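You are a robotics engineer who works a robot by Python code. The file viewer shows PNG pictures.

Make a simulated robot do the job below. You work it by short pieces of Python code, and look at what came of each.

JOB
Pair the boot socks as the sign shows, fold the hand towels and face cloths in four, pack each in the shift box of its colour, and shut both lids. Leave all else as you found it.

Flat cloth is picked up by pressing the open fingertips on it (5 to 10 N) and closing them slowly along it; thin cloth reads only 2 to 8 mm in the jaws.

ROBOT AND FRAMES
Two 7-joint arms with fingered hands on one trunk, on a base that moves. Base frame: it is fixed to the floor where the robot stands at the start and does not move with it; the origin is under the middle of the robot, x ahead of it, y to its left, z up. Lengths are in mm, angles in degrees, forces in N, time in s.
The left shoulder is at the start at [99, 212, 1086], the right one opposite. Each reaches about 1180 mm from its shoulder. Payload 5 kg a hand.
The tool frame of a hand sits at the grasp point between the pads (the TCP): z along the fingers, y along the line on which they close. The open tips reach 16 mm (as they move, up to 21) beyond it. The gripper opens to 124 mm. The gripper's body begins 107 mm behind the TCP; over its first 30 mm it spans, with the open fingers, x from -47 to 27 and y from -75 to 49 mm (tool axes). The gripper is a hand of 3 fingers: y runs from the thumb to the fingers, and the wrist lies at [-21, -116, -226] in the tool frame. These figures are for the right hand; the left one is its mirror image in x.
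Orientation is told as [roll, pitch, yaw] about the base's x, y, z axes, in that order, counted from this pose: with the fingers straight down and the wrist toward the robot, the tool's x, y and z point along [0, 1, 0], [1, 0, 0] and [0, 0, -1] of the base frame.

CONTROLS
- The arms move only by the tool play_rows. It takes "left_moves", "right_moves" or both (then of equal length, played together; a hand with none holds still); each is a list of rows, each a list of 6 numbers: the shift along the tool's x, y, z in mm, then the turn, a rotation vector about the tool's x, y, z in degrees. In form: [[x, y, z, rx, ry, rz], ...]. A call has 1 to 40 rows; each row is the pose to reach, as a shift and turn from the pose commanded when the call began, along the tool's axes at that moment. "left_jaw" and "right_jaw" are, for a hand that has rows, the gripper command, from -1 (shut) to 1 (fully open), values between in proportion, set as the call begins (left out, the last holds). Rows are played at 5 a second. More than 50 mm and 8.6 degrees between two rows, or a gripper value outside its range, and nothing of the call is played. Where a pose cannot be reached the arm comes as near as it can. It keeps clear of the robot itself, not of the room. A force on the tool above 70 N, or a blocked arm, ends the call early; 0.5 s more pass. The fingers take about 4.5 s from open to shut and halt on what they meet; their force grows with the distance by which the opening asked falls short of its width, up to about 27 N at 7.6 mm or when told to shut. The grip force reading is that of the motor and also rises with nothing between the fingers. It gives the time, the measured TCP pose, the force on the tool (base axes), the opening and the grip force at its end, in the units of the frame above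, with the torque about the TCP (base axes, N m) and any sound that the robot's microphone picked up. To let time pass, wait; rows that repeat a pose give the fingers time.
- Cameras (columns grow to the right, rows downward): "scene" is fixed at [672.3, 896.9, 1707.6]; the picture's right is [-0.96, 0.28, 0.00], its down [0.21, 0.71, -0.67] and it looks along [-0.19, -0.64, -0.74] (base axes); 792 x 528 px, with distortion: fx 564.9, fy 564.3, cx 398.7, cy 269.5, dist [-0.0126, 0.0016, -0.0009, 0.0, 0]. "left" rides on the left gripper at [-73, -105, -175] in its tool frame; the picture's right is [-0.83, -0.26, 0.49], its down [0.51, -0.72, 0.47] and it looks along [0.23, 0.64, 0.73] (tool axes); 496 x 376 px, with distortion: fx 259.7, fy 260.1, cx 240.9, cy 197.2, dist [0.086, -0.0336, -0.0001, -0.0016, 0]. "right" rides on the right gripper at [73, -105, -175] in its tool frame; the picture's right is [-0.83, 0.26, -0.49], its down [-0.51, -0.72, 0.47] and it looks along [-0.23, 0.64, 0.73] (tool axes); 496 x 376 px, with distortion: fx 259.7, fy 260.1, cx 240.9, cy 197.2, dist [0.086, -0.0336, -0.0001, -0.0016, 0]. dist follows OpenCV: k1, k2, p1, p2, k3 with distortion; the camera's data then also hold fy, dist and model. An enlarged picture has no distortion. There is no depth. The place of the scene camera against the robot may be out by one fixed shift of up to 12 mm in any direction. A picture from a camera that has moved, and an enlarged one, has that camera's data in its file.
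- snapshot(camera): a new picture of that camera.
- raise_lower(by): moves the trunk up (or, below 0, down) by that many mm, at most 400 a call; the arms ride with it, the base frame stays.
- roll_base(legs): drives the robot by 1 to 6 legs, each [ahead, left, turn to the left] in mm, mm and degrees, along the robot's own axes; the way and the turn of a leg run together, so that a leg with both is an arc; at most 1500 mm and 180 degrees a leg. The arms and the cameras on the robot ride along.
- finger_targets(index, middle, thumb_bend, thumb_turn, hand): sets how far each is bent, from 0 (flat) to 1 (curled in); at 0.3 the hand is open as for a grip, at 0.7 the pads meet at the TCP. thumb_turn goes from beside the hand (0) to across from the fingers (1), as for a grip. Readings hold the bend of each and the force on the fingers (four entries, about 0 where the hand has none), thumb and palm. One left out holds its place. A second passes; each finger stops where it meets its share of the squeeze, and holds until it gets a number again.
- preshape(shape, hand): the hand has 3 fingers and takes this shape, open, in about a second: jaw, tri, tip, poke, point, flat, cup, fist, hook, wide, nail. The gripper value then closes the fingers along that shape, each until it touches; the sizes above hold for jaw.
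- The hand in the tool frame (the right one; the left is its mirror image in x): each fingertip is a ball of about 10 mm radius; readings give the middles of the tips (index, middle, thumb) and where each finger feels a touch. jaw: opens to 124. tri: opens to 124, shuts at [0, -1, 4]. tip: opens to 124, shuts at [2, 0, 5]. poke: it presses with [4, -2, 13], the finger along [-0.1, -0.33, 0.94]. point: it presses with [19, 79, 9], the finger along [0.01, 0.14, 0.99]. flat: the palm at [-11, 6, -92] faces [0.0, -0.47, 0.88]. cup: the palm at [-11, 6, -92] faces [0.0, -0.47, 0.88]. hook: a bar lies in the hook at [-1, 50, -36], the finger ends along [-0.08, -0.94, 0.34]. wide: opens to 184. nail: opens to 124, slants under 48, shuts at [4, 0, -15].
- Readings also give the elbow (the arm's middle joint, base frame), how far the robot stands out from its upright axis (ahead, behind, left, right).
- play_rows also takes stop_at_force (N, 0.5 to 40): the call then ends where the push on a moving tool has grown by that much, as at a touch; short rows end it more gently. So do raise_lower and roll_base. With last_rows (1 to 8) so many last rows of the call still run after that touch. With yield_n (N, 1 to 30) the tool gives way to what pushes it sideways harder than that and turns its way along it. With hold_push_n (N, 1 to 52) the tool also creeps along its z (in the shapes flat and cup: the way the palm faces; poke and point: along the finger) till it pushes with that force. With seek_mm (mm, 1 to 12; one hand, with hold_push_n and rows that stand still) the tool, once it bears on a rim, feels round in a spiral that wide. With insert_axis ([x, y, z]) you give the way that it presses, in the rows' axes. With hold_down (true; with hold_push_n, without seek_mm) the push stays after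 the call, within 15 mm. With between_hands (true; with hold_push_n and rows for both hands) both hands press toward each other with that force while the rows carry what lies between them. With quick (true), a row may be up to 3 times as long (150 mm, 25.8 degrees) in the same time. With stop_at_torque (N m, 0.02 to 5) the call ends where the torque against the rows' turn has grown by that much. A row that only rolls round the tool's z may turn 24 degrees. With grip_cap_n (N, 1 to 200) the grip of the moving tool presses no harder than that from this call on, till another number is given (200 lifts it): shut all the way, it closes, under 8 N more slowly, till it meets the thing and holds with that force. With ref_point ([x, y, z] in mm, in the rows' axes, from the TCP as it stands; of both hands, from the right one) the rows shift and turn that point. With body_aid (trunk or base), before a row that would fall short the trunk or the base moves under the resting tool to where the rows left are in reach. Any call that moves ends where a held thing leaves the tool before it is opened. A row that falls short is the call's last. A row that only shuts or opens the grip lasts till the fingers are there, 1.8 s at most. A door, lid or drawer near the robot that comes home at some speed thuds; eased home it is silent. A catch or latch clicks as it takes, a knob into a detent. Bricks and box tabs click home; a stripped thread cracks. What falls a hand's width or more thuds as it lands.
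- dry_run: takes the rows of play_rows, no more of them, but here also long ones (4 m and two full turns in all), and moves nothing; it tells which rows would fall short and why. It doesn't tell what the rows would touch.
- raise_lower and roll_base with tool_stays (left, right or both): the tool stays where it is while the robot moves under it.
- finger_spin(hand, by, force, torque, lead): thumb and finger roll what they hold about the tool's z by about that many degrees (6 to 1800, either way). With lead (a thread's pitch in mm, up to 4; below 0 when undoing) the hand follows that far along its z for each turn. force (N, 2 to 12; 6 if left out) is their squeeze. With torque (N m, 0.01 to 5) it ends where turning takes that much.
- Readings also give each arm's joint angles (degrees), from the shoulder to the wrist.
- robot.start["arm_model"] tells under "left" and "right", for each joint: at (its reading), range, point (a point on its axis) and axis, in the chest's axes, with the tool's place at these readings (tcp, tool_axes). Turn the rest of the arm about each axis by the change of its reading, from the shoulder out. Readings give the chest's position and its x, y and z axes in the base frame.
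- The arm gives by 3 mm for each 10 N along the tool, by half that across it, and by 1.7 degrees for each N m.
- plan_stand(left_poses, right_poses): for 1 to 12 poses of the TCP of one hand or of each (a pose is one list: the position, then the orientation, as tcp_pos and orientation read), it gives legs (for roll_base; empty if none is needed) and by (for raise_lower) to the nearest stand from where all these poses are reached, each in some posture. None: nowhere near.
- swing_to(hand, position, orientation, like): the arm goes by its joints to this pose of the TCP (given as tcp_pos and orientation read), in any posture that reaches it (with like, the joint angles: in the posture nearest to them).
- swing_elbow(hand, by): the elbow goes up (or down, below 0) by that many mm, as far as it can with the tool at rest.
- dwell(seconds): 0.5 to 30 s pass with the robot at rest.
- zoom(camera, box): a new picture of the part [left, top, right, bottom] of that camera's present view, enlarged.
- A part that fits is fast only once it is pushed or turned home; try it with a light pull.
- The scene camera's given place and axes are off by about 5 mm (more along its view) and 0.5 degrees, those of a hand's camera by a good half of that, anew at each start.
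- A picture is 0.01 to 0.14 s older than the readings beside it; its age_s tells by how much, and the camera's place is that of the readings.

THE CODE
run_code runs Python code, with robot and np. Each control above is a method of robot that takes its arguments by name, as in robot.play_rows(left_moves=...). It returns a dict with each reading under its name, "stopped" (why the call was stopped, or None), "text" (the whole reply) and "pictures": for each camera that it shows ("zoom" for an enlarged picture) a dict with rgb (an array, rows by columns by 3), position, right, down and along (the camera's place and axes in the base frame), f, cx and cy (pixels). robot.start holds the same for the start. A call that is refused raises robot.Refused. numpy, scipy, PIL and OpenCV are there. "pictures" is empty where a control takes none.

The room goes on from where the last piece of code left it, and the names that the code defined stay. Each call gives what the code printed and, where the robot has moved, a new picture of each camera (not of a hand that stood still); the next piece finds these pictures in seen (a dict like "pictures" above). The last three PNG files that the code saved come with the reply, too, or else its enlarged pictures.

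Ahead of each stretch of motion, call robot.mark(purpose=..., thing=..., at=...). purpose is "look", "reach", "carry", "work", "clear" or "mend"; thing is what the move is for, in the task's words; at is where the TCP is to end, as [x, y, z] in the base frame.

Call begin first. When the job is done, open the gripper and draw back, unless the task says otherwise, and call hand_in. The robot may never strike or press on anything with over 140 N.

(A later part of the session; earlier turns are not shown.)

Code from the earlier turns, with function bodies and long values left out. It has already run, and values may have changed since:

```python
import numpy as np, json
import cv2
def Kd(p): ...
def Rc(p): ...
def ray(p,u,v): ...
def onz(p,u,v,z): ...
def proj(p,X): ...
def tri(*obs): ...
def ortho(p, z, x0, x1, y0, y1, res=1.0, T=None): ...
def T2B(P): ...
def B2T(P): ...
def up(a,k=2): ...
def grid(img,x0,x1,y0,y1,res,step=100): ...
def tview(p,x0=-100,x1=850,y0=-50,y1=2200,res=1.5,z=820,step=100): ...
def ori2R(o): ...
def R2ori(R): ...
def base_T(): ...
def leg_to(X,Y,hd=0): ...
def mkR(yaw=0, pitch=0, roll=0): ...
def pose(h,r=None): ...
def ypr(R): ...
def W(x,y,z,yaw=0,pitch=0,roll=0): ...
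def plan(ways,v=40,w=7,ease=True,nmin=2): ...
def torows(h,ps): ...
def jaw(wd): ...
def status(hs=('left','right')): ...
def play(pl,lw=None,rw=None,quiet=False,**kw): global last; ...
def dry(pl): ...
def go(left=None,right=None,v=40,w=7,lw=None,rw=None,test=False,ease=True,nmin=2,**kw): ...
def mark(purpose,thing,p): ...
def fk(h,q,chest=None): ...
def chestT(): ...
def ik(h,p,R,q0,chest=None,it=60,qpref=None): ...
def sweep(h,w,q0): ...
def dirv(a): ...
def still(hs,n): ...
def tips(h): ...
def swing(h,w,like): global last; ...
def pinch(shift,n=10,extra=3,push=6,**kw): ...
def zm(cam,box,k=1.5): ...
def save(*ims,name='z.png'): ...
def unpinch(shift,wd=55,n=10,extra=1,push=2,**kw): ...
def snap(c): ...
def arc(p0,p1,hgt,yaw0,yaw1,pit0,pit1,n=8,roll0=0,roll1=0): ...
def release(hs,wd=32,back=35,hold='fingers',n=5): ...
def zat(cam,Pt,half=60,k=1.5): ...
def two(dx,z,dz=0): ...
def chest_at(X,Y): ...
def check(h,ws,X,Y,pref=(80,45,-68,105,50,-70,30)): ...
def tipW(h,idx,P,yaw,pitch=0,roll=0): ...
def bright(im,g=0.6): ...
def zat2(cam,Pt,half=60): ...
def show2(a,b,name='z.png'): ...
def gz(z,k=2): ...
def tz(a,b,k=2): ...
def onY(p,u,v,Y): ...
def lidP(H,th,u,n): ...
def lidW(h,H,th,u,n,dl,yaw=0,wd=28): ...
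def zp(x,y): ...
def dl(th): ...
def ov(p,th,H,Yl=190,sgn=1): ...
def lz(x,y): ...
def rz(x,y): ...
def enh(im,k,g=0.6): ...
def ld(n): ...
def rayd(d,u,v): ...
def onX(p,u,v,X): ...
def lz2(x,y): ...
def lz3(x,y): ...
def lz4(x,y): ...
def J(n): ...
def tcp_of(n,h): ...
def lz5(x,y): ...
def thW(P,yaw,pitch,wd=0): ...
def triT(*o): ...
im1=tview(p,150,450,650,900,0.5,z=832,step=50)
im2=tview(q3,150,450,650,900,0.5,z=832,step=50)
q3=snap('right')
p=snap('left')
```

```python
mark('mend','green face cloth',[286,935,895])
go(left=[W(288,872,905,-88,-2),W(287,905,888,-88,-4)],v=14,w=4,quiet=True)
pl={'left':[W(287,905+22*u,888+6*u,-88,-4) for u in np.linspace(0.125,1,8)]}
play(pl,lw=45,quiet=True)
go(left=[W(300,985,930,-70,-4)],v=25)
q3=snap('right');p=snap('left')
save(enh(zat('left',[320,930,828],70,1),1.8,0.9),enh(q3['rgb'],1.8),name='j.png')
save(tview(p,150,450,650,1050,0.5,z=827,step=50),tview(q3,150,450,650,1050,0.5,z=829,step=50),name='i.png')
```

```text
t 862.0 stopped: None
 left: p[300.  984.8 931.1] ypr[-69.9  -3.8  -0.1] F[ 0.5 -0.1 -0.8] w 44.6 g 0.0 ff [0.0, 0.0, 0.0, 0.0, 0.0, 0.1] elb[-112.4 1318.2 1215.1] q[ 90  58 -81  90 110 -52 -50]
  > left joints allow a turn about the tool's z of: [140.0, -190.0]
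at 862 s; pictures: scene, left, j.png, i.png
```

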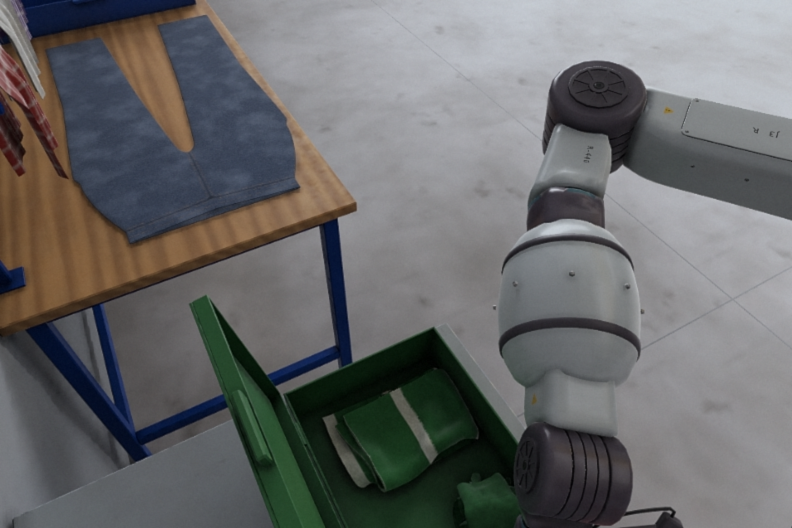

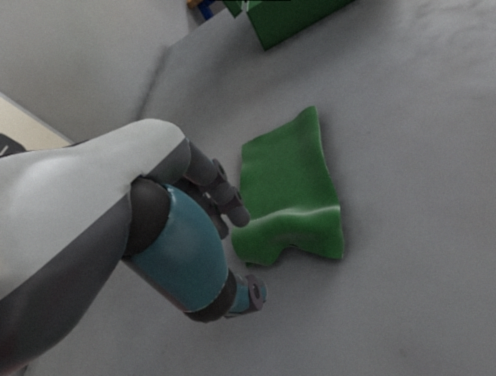

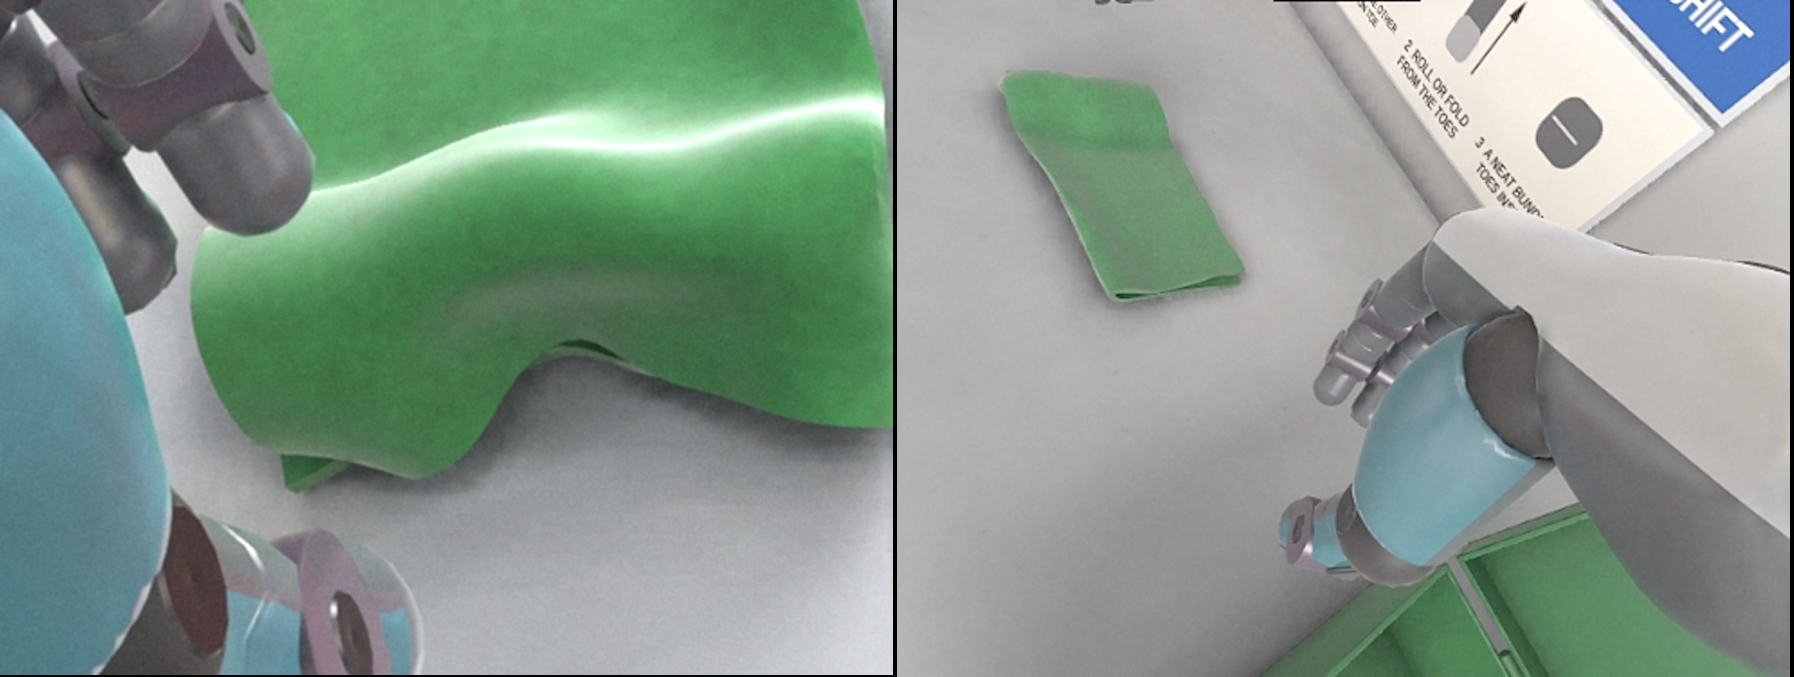

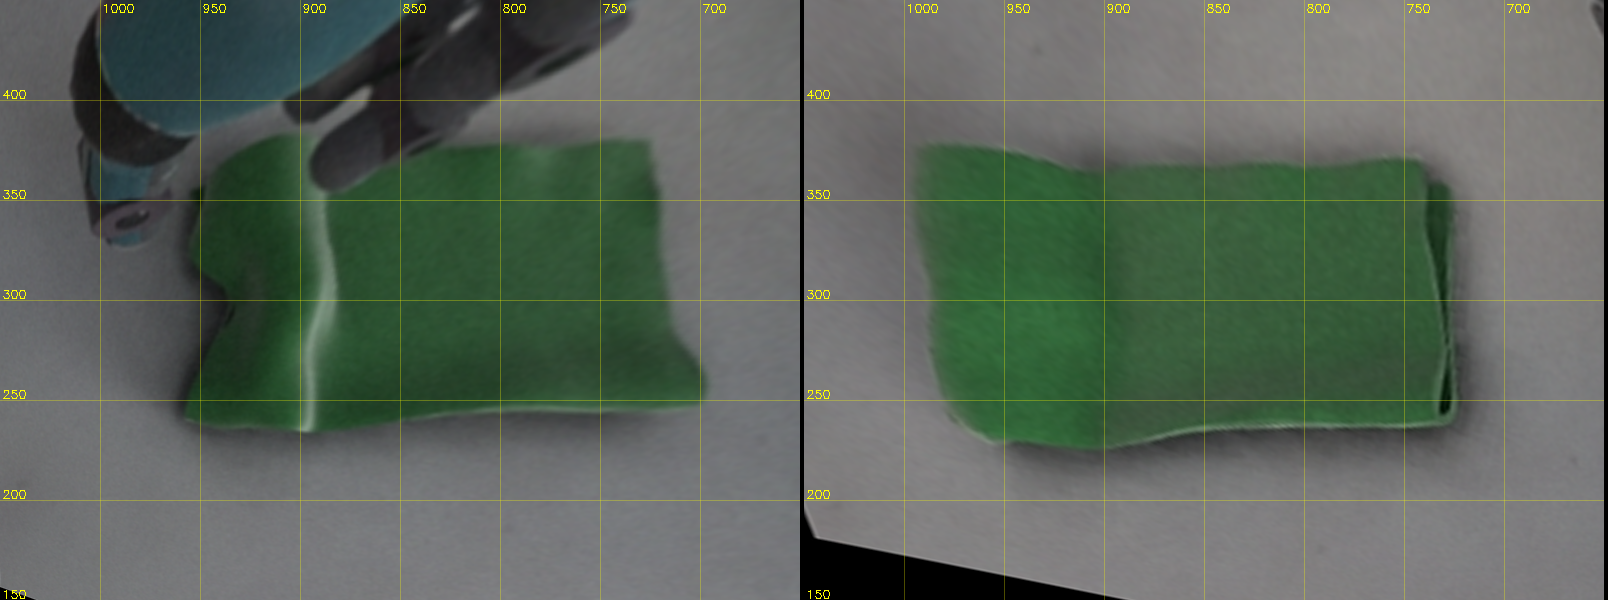

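```python
Rr=[W(275,660,945,68,-2),W(301,766,875,90,-1.5)]
L=[W(295,1010,945,-70,-4),W(290,1040,960,-70,-6)]
r=go(left=L,right=Rr,test=True); print(r['text'][:40])
if 'every row' in r['text']:
    mark('mend','green face cloth',[301,766,843])
    go(left=L,right=Rr,v=35,w=8,rw=41)
    q3=snap('right'); print(tips('right'))
    save(enh(q3['rgb'],1.6),tview(q3,150,450,650,1050,0.5,z=829,step=50),name='i.png')
```

```text
dry 9 rows: every row is in reach
left fingertips at the last pose, as now bent (base frame): [[471.0, 1339.0, 958.0], [492.0, 1352.0, 958.0], [444.0, 1399.0, 952.0]]
right fingertips at the last pose, as now bent (base frame): [[515.0, 1136.0, 870.0], [538.0, 1141.0, 870.0], [538.0, 1071.0, 870.0]]
every row is in reach
left fingertips at
t 864.6 stopped: None
 left: p[ 290.8 1039.7  959.6] ypr[-70.1  -5.9   0.1] F[ 0.6  0.1 -1. ] w 44.6 g 0.0 ff [0.1, 0.0, 0.1, 0.0, 0.1, 0.1] elb[-145.1 1341.9 1224.9] q[ 90  63 -78  90 115 -55 -56]
 right: p[300.8 765.  874.8] ypr[89.9 -1.3  0.3] F[-0.1 -0.2  0.1] w 40.9 g 0.1 ff [0.1, 0.0, 0.0, 0.0, 0.1, 0.0] elb[  49.5  313.5 1206.1] q[ 98  28 -96  82 109 -48 -49]
  > left joints allow a turn about the tool's z of: [130.0, -200.0]
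  > right joints allow a turn about the tool's z of: [30.0, -130.0]
[[293.1 795.  870.1]
 [316.9 794.8 870.5]
 [300.9 733.8 871.8]]
at 865 s; pictures: scene, right, left, i.png
```

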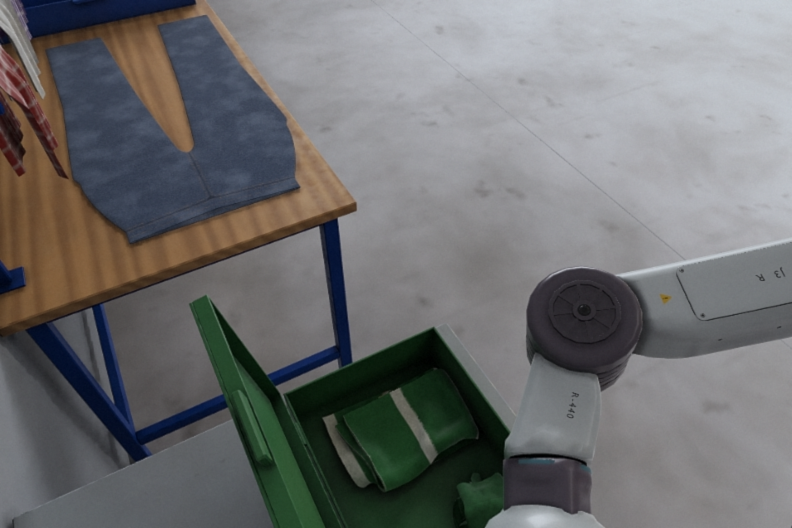

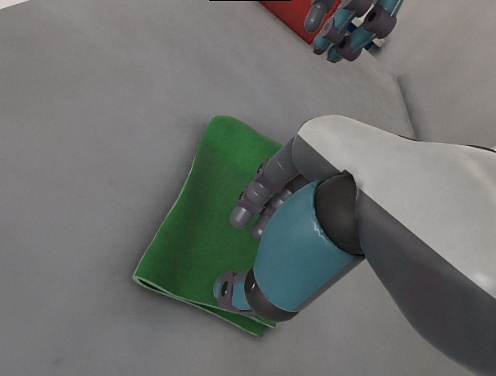

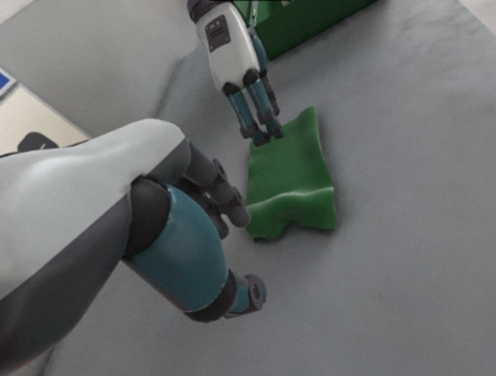

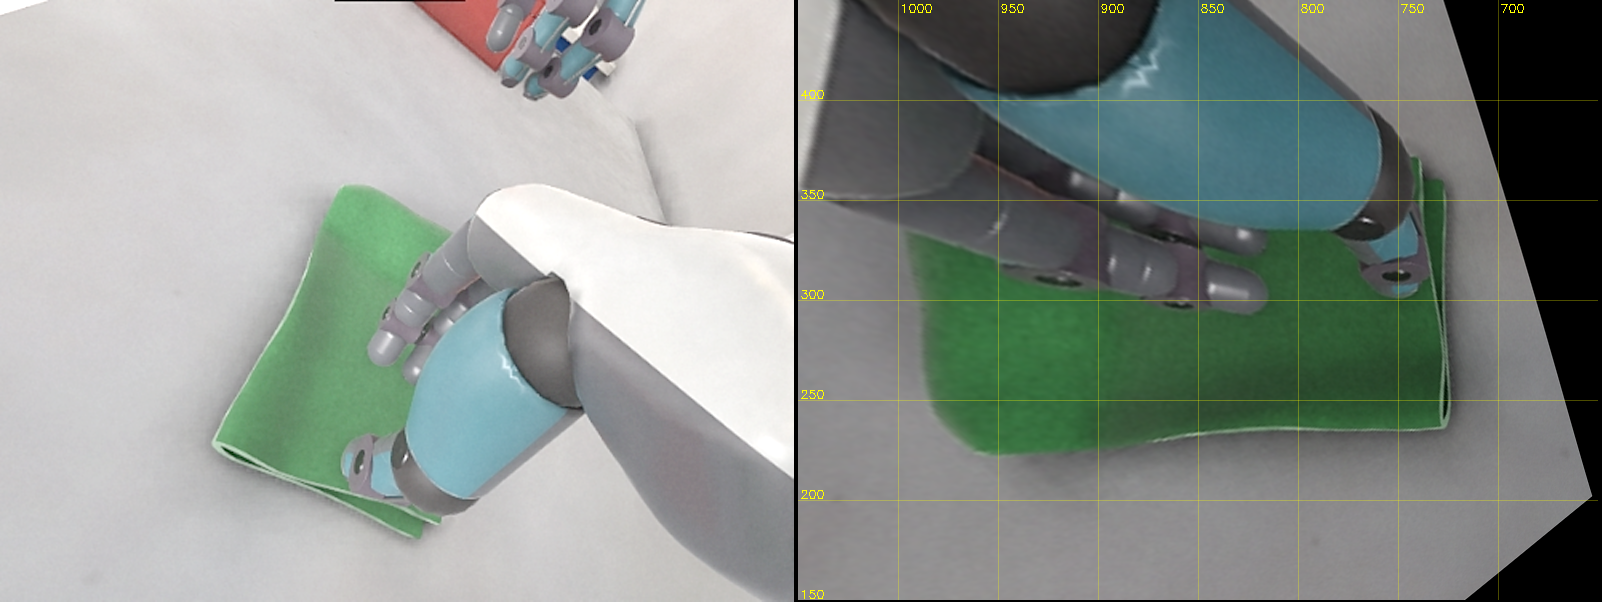

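```python
go(right=[W(301,768,849,90,-1.5)],v=22,quiet=True)
play(still(['right'],5),hold_push_n=7,quiet=True)
pinch({'right':-14},n=8,extra=3,push=7)
mark('mend','green face cloth',[301,810,1075])
go(right=[W(301,757,880,90,-2),W(301,775,970,90,-4),W(301,810,1075,90,-6)],v=22)
q3=snap('right');p=snap('left')
save(enh(q3['rgb'],1.8),enh(p['rgb'],1.8),name='j.png')
```

```text
t 869.8 stopped: None
 right: p[300.  755.  841.7] ypr[89.9 -1.5 -0.3] F[-0.2  0.8  6.9] w 0.0 g 27.0 ff [0.0, 0.1, 0.0, 0.1, 0.0, 0.0] elb[  41.9  310.2 1183.1] q[ 94  29 -95  80 108 -47 -51]
  > left_mean force: [0.59, 0.11, -0.86]
  > right_mean force: [-1.46, 1.04, 6.64]
  > right joints allow a turn about the tool's z of: [20.0, -130.0]
t 872.9 stopped: None
 right: p[ 302.5  809.1 1071.5] ypr[90.1 -5.9  0.1] F[ 0.4 -0.2 -0.3] w 0.0 g 27.1 ff [0.0, 0.0, 0.1, 0.0, 0.0, 0.1] elb[  61.2  314.3 1283.9] q[107  28 -88  86 114 -55 -40]
  > right joints allow a turn about the tool's z of: [200.0, -140.0]
at 873 s; pictures: scene, right, j.png
```

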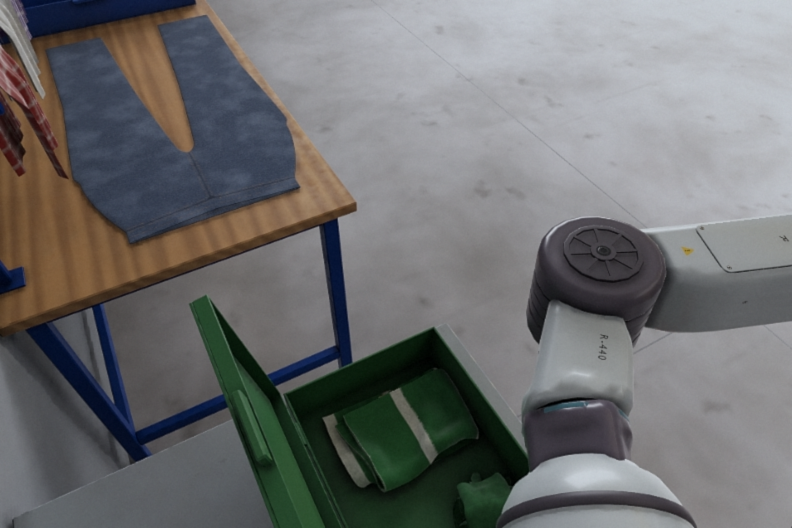

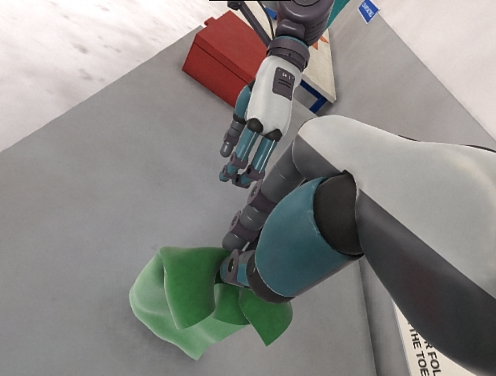

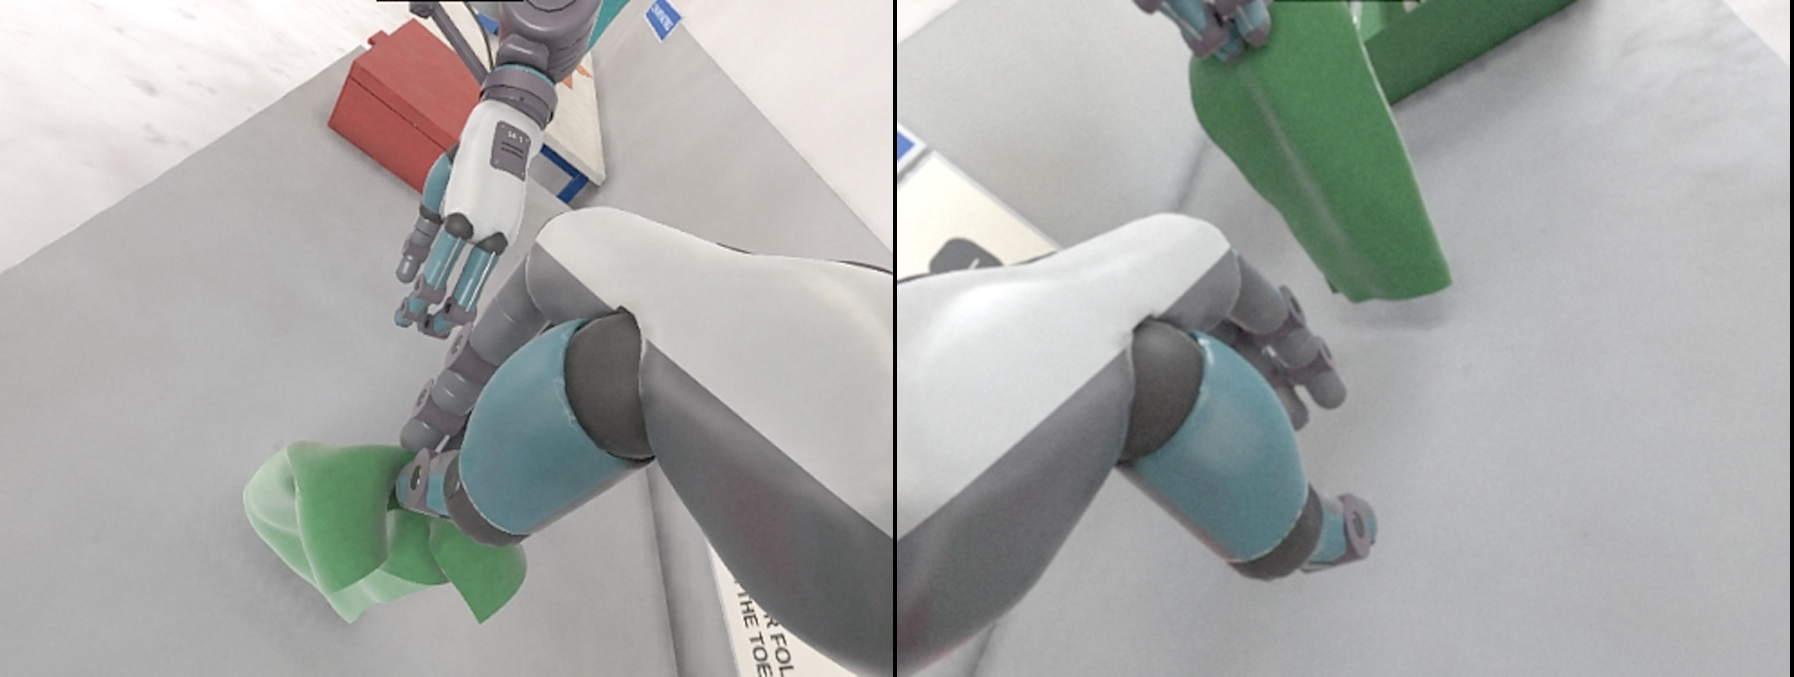

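```python
save(enh(zm('right',[120,230,310,374],1),1.8,0.9),enh(zm('left',[130,0,370,182],1),1.8,0.8),name='k.png')
```

```text
at 877 s; pictures: k.png
```

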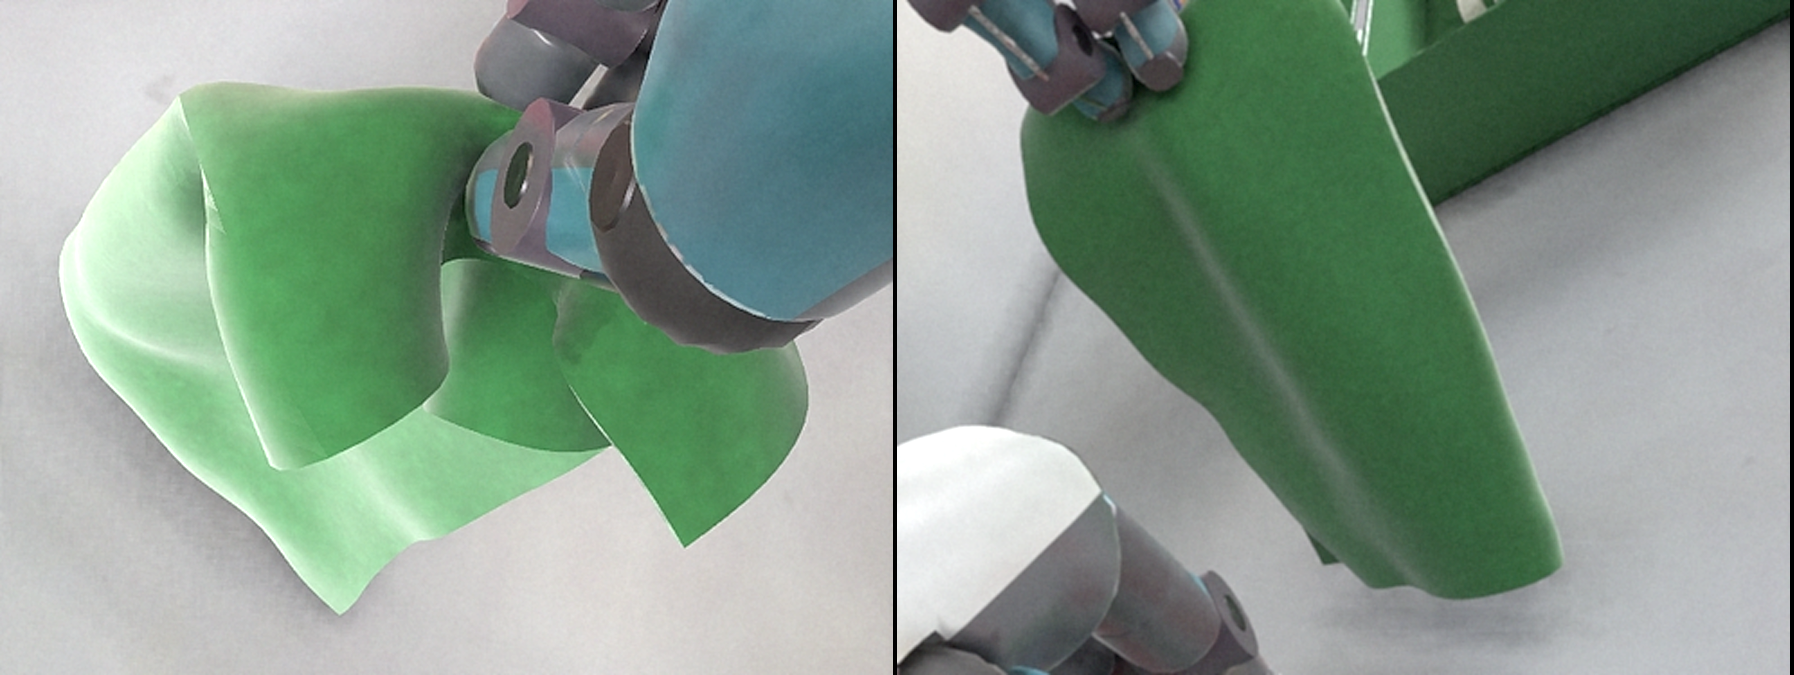

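```python
zr=robot.zoom(camera='right',box=[120,230,310,374])['pictures']['zoom']
for z in (1000,970,940,910,880): print('c2',B2T(onz(zr,340/1.8,612/1.8,z)).round(), 'bulge',B2T(onz(zr,62/1.8,260/1.8,z)).round())
for z in (1060,1040,1020): print('fold',B2T(onz(zr,275/1.8,465/1.8,z)).round(),'c1',B2T(onz(zr,685/1.8,545/1.8,z)).round())
p=snap('left')
im=enh(p['rgb'],2.5)
for z in (1000,970,940,910,880):
    u=proj(p,onz(zr,340/1.8,612/1.8,z))[0]*2.5; cv2.circle(im,(int(u[0]),int(u[1])),4,(255,0,0),-1)
save(im,name='l.png')
```

```text
c2 [ 314.  744. 1000.] bulge [ 243.  778. 1000.]
c2 [325. 751. 970.] bulge [245. 790. 970.]
c2 [336. 759. 940.] bulge [247. 801. 940.]
c2 [347. 766. 910.] bulge [248. 813. 910.]
c2 [357. 773. 880.] bulge [250. 825. 880.]
fold [ 278.  742. 1060.] c1 [ 344.  756. 1060.]
fold [ 283.  749. 1040.] c1 [ 357.  764. 1040.]
fold [ 289.  755. 1020.] c1 [ 370.  772. 1020.]
at 877 s; pictures: l.png
```

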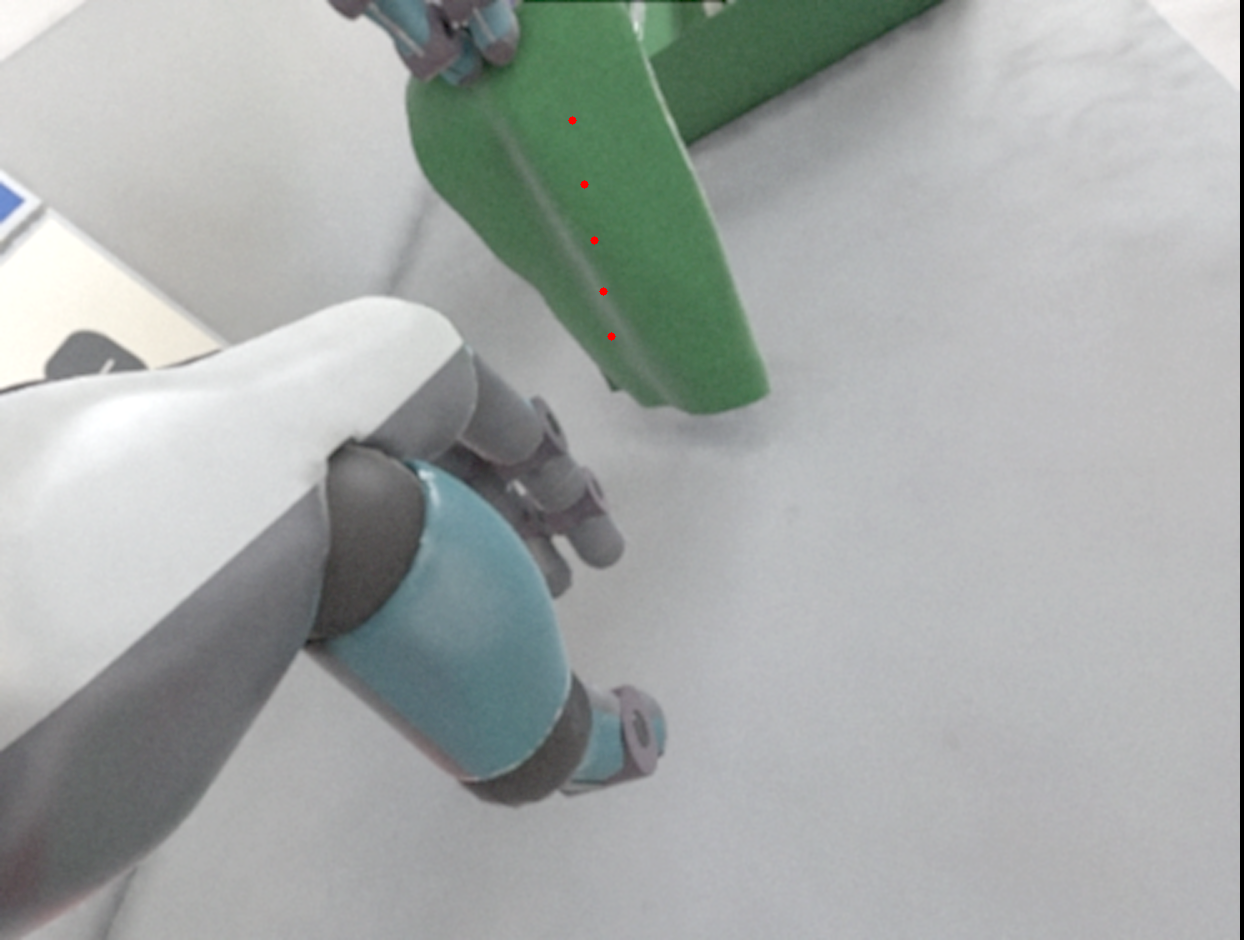

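```python
zl=robot.zoom(camera='left',box=[225,110,320,182])['pictures']['zoom']
save(enh(zl['rgb'],1.8,0.7),enh(zm('right',[180,260,300,351],1),1.8,0.7),name='k.png')
```

```text
at 877 s; pictures: k.png
```

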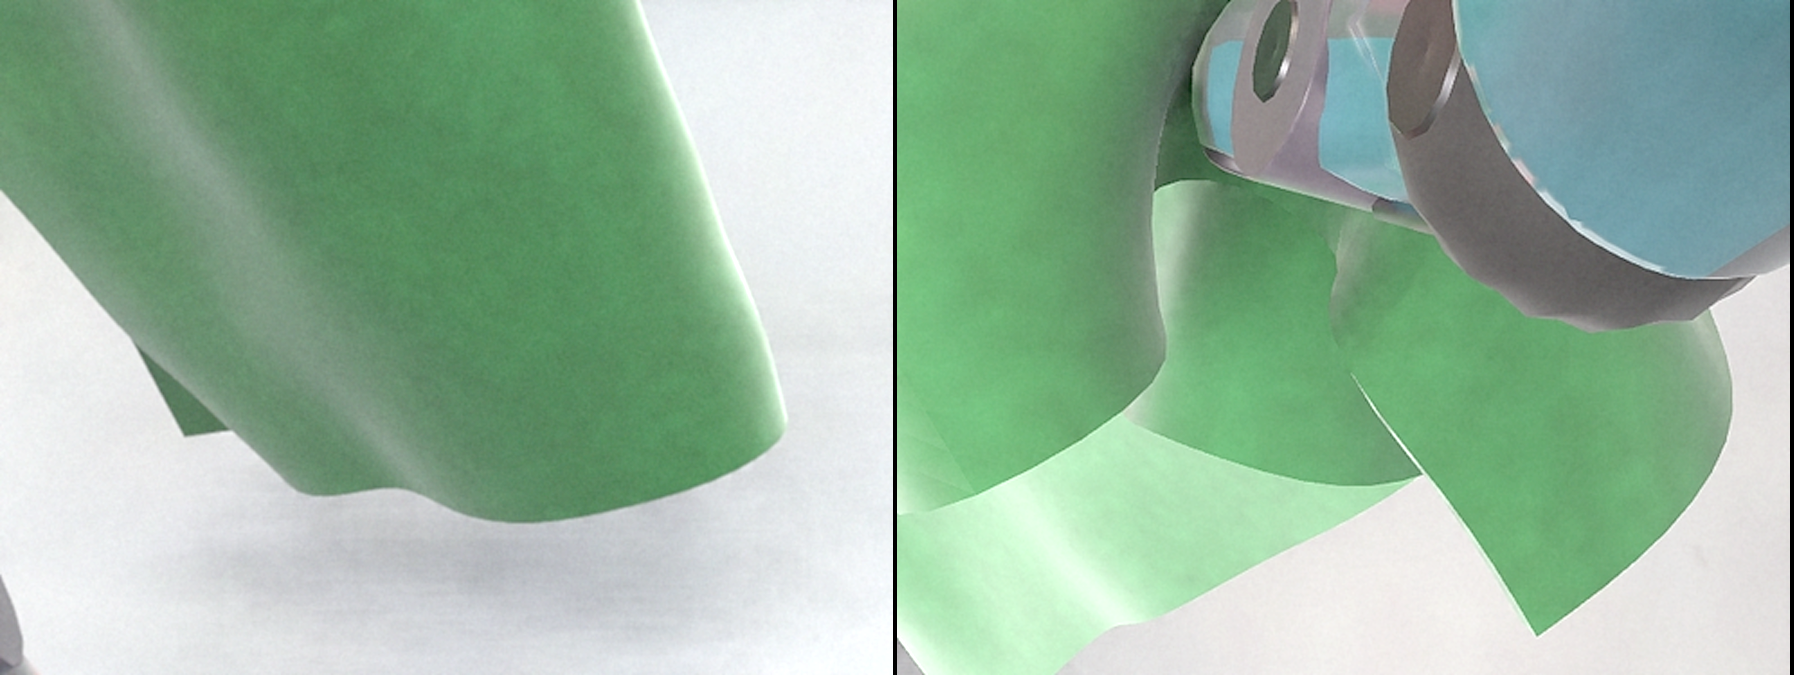

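```python
Rr=[W(285,800,1110,125,-5),W(265,790,1145,165,-4)]
L=[W(280,1035,985,-75,-12),W(270,1030,1010,-80,-20)]
r=go(left=L,right=Rr,test=True); print(r['text'][:300])
if 'every row' in r['text']:
    mark('mend','green face cloth',Rr[-1][0])
    go(left=L,right=Rr,v=25,w=5)
    q3=snap('right');p=snap('left')
    save(enh(q3['rgb'],1.8),enh(p['rgb'],1.8),name='j.png')
```

```text
dry 13 rows: every row is in reach
left fingertips at the last pose, as now bent (base frame): [[447.0, 1324.0, 1016.0], [470.0, 1334.0, 1016.0], [432.0, 1385.0, 994.0]]
right fingertips at the last pose, as now bent (base frame): [[484.0, 1114.0, 1141.0], [487.0, 1136.0, 1141.0], [506.0, 1120.0, 1140.0]]
every row is in reach
left fingertips at the last pose, as now bent (base frame): [[447.0, 1324.0, 1016.0], [470.0, 1334.0, 1016.0], [432.0, 1385.0, 994.0]]
right fingertips at the last pose, as now bent (base frame): [[484.0, 1114.0, 1141.0], [487.0, 1136.0, 1141.0], [506.0, 1120.0, 1140.0]]
t 880.8 stopped: None
 left: p[ 269.7 1030.2 1010.3] ypr[-79.8 -20.2  -0.1] F[ 0.6 -0.2 -1. ] w 44.6 g 0.0 ff [0.0, 0.0, 0.1, 0.0, 0.0, 0.0] elb[-163.9 1349.  1214.1] q[ 84  64 -69  88 133 -62 -74]
 right: p[ 264.5  789.9 1145.3] ypr[165.   -4.1  -0.1] F[ 0.   0.5 -0.1] w 0.0 g 27.3 ff [0.0, 0.1, 0.0, 0.0, 0.1, 0.0] elb[  98.5  451.5 1319.1] q[ 111   11  -84   63  128 -109 -104]
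  > left joints allow a turn about the tool's z of: [120.0, -210.0]
  > right joints allow a turn about the tool's z of: [290.0, -60.0]
at 881 s; pictures: scene, right, left, j.png
```

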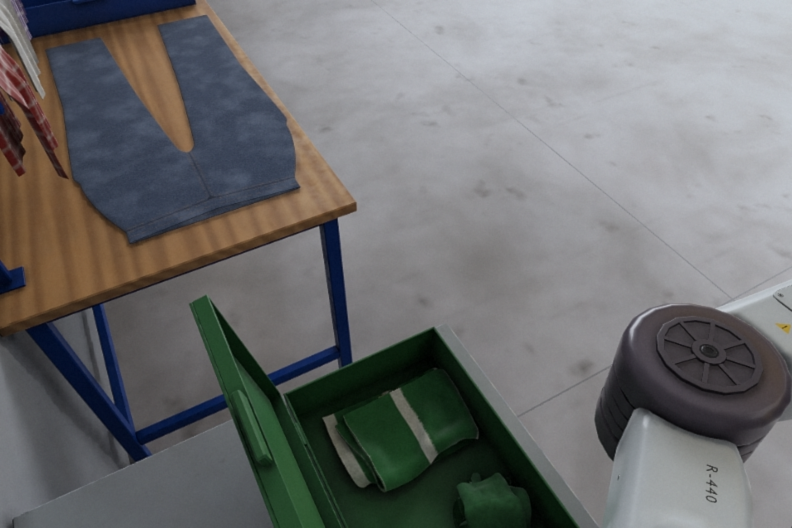

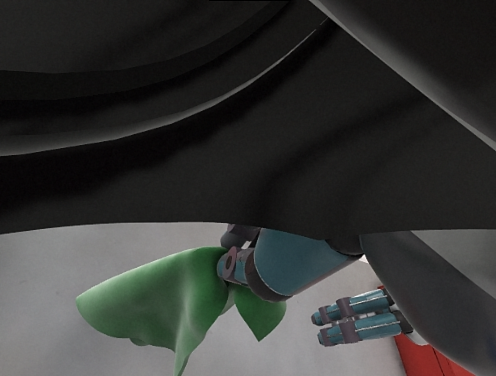

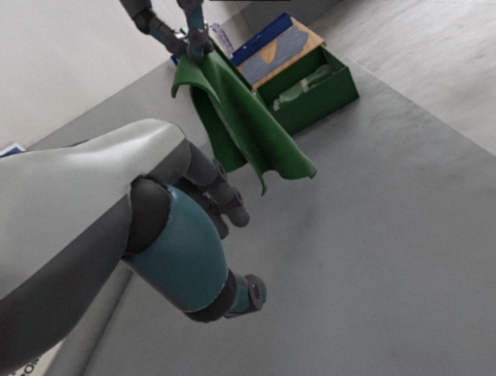

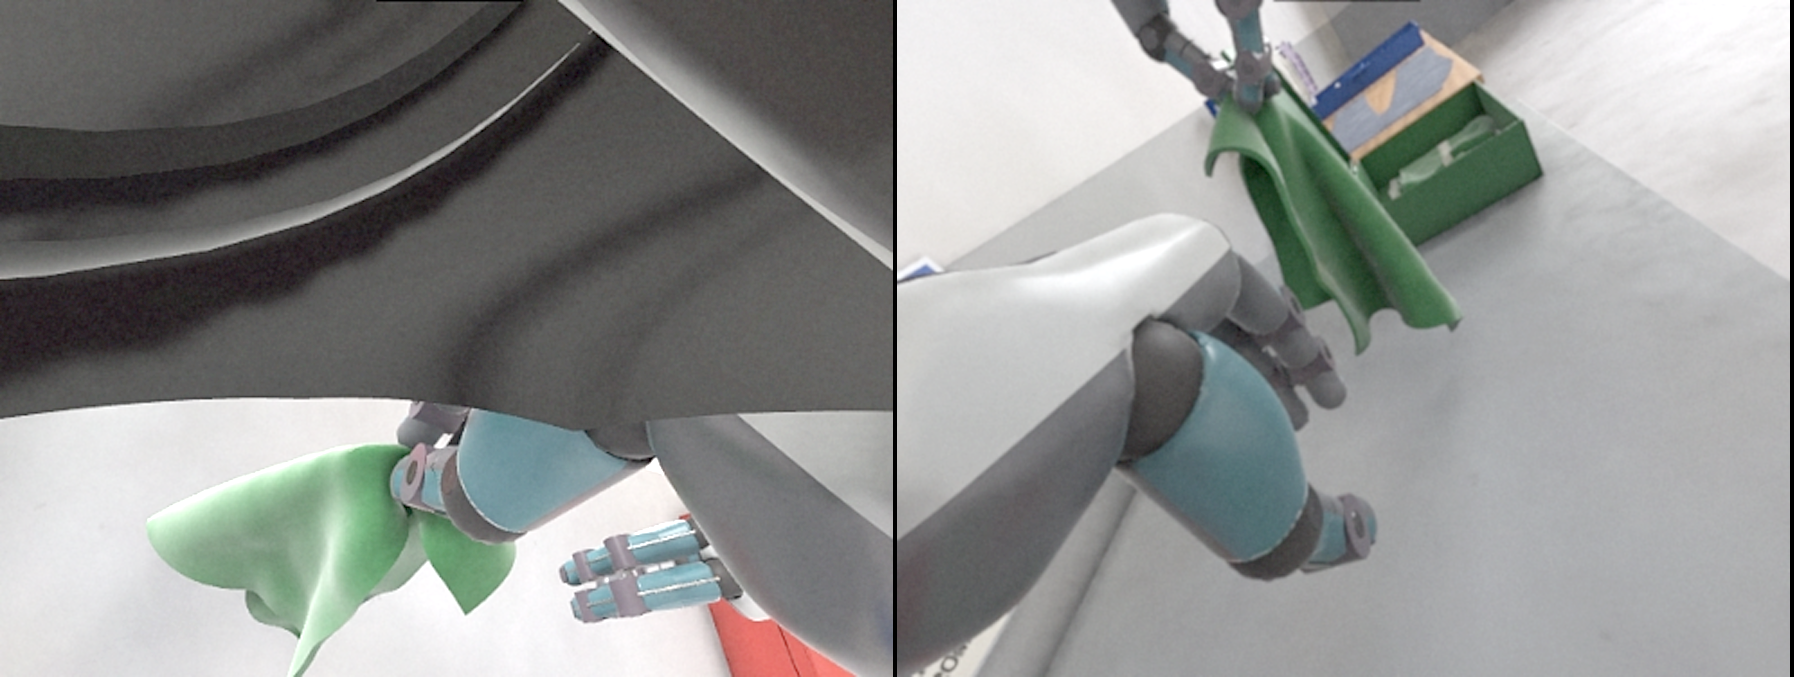

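```python
zl=robot.zoom(camera='left',box=[110,25,350,207])['pictures']['zoom']
zr=robot.zoom(camera='right',box=[70,200,302,376])['pictures']['zoom']
save(enh(zl['rgb'],1.9,0.7),enh(zr['rgb'],1.9,0.9),name='k.png')
```

```text
at 885 s; pictures: k.png
```

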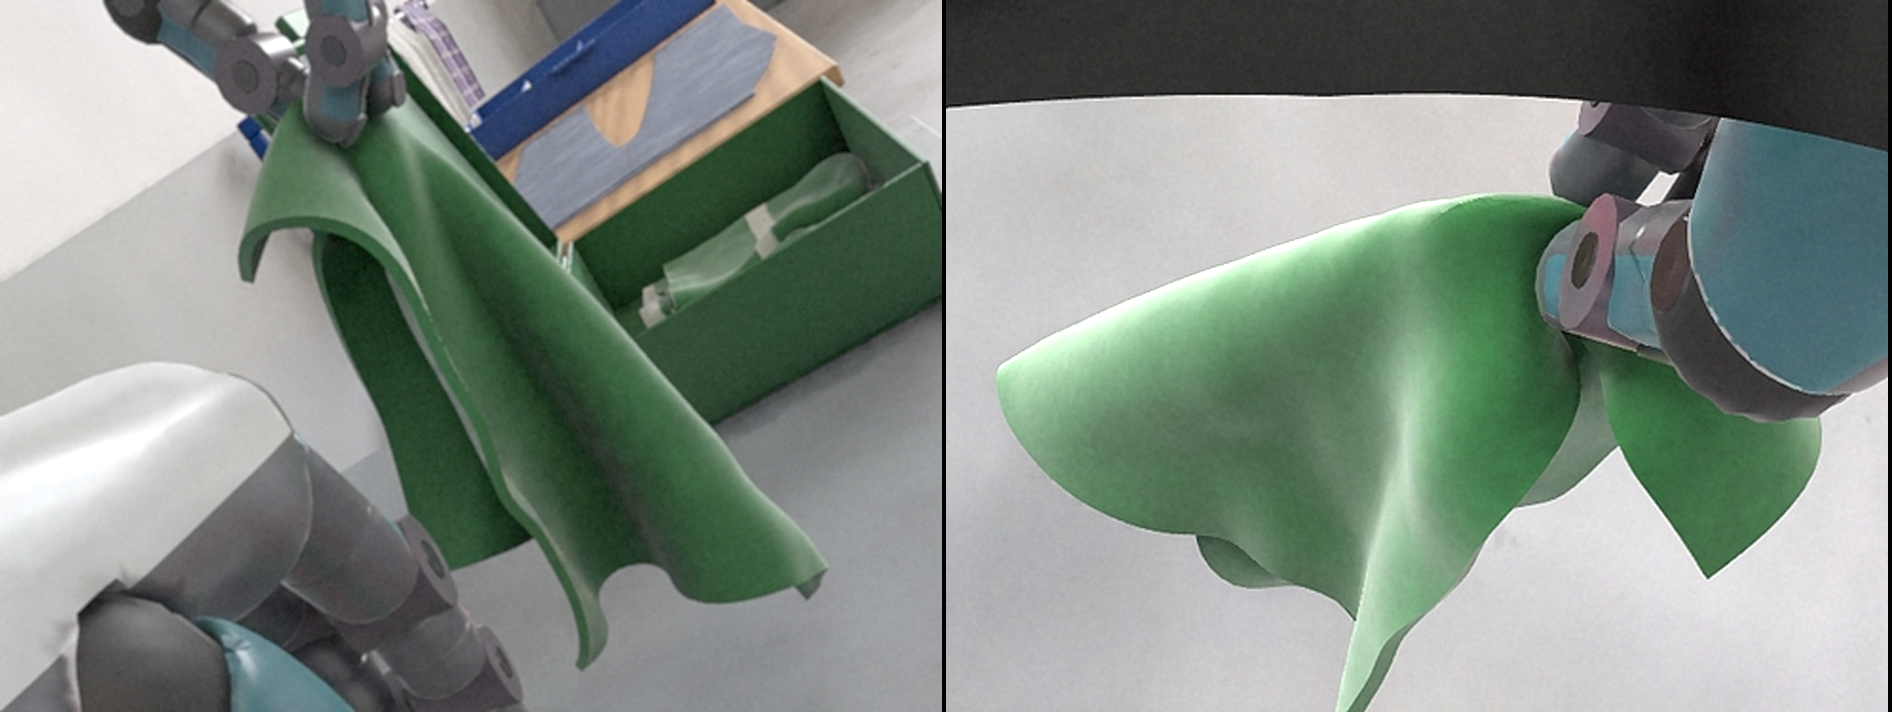

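```python
print('c1',triT((zl,247/1.9,280/1.9),(zr,761/1.9,577/1.9)))
g=pose('right')[0]
for z in (960,940,920,900):
    c=B2T(onz(zl,583/1.9,668/1.9,z)); print(c.round(), np.linalg.norm(c-g).round(), (proj(zr,T2B(c))[0]*1.9).round())
print('bulge',triT((zl,826/1.9,570/1.9),(zr,(1200-946)/1.9,540/1.9)))
for yaw,roll in ((0,-80),(-20,-80),(-30,-75),(15,-80)):
    R_=mkR(yaw,0,roll); P_=np.array([250,850,985.])
    r=go(left=[W(270,1000,1020,(yaw-80)/2,-10,roll/2),(P_-70*R_[:,2],R_),(P_,R_)],test=True); print(yaw,roll,r['text'][:150].replace('\n',' '))
```

```text
c1 (array([ 322.6,  821.5, 1117.1]), [1.5, 1.5])
[285. 885. 960.] 209.0 [657. 546.]
[298. 853. 940.] 217.0 [542. 589.]
[311. 821. 920.] 232.0 [422. 633.]
[324. 788. 900.] 252.0 [298. 679.]
bulge (array([245.8, 765.7, 868.9]), [34.8, 34.8])
dry 18 rows: every row is in reach
left fingertips at the last pose, as now bent (base frame): [[495.0, 1177.0, 992.0], [494.0, 1181.0, 967.0], [430.0, 1166.0, 983.0]]
0 -80 every row is in reach left fingertips at the last pose, as now bent (base frame): [[495.0, 1177.0, 992.0], [494.0, 1181.0, 967.0], [430.0, 1166.0, 983
dry 17 rows: every row is in reach
left fingertips at the last pose, as now bent (base frame): [[493.0, 1166.0, 992.0], [494.0, 1170.0, 967.0], [428.0, 1177.0, 983.0]]
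-20 -80 every row is in reach left fingertips at the last pose, as now bent (base frame): [[493.0, 1166.0, 992.0], [494.0, 1170.0, 967.0], [428.0, 1177.0, 983
dry 16 rows: every row is in reach
left fingertips at the last pose, as now bent (base frame): [[491.0, 1160.0, 991.0], [493.0, 1166.0, 967.0], [429.0, 1183.0, 983.0]]
-30 -75 every row is in reach left fingertips at the last pose, as now bent (base frame): [[491.0, 1160.0, 991.0], [493.0, 1166.0, 967.0], [429.0, 1183.0, 983
dry 20 rows: every row is in reach
left fingertips at the last pose, as now bent (base frame): [[494.0, 1186.0, 992.0], [492.0, 1189.0, 967.0], [434.0, 1158.0, 983.0]]
15 -80 every row is in reach left fingertips at the last pose, as now bent (base frame): [[494.0, 1186.0, 992.0], [492.0, 1189.0, 967.0], [434.0, 1158.0, 983
at 885 s; pictures: scene
```

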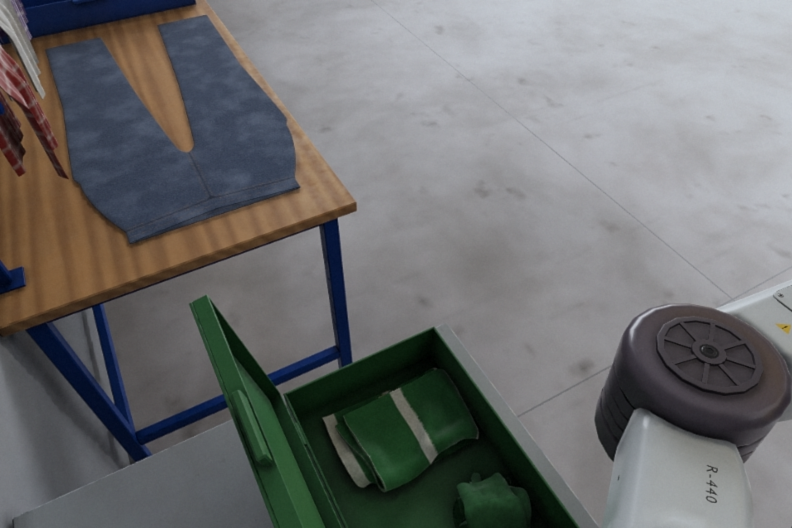

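```python
c4=np.array([311,821,920.])
Rg=mkR(8,0,-78)
pg=c4-20*Rg[:,0]+22*Rg[:,2]; pre=pg-85*Rg[:,2]
L=[W(280,975,1000,-38,-10,-38),(pre,Rg)]
r=go(left=L+[(pg,Rg)],test=True); print(pre,pg,r['text'][:40])
if 'every row' in r['text']:
    mark('mend','green face cloth',pg)
    go(left=L,v=35,w=8,lw=48)
    p=snap('left')
    zl2=robot.zoom(camera='left',box=[200,140,400,292])['pictures']['zoom']
    im=enh(zl2['rgb'],1.8,0.7)
    for z in (940,930,920,910,900):
        u=proj(zl2,onz(zl,583/1.9,668/1.9,z))[0]*1.8; cv2.circle(im,(int(u[0]),int(u[1])),3,(255,0,0),-1)
    save(enh(p['rgb'],1.8),im,name='m.png')
```

```text
dry 19 rows: every row is in reach
left fingertips at the last pose, as now bent (base frame): [[569.0, 1142.0, 942.0], [568.0, 1147.0, 917.0], [506.0, 1122.0, 933.0]]
[303.  877.9 952.7] [314.6 795.6 935. ] every row is in reach
left fingertips at
t 888.3 stopped: None
 left: p[303.  878.1 952. ] ypr[  7.8   0.  -77.8] F[ 0.3  0.3 -1. ] w 46.9 g 0.0 ff [0.0, 0.1, 0.0, 0.0, 0.0, 0.0] elb[-212.  1312.6 1068. ] q[ 51  56 -52 100 145  -9  -5]
  > left joints allow a turn about the tool's z of: [180.0, -180.0]
at 889 s; pictures: scene, left, m.png
```

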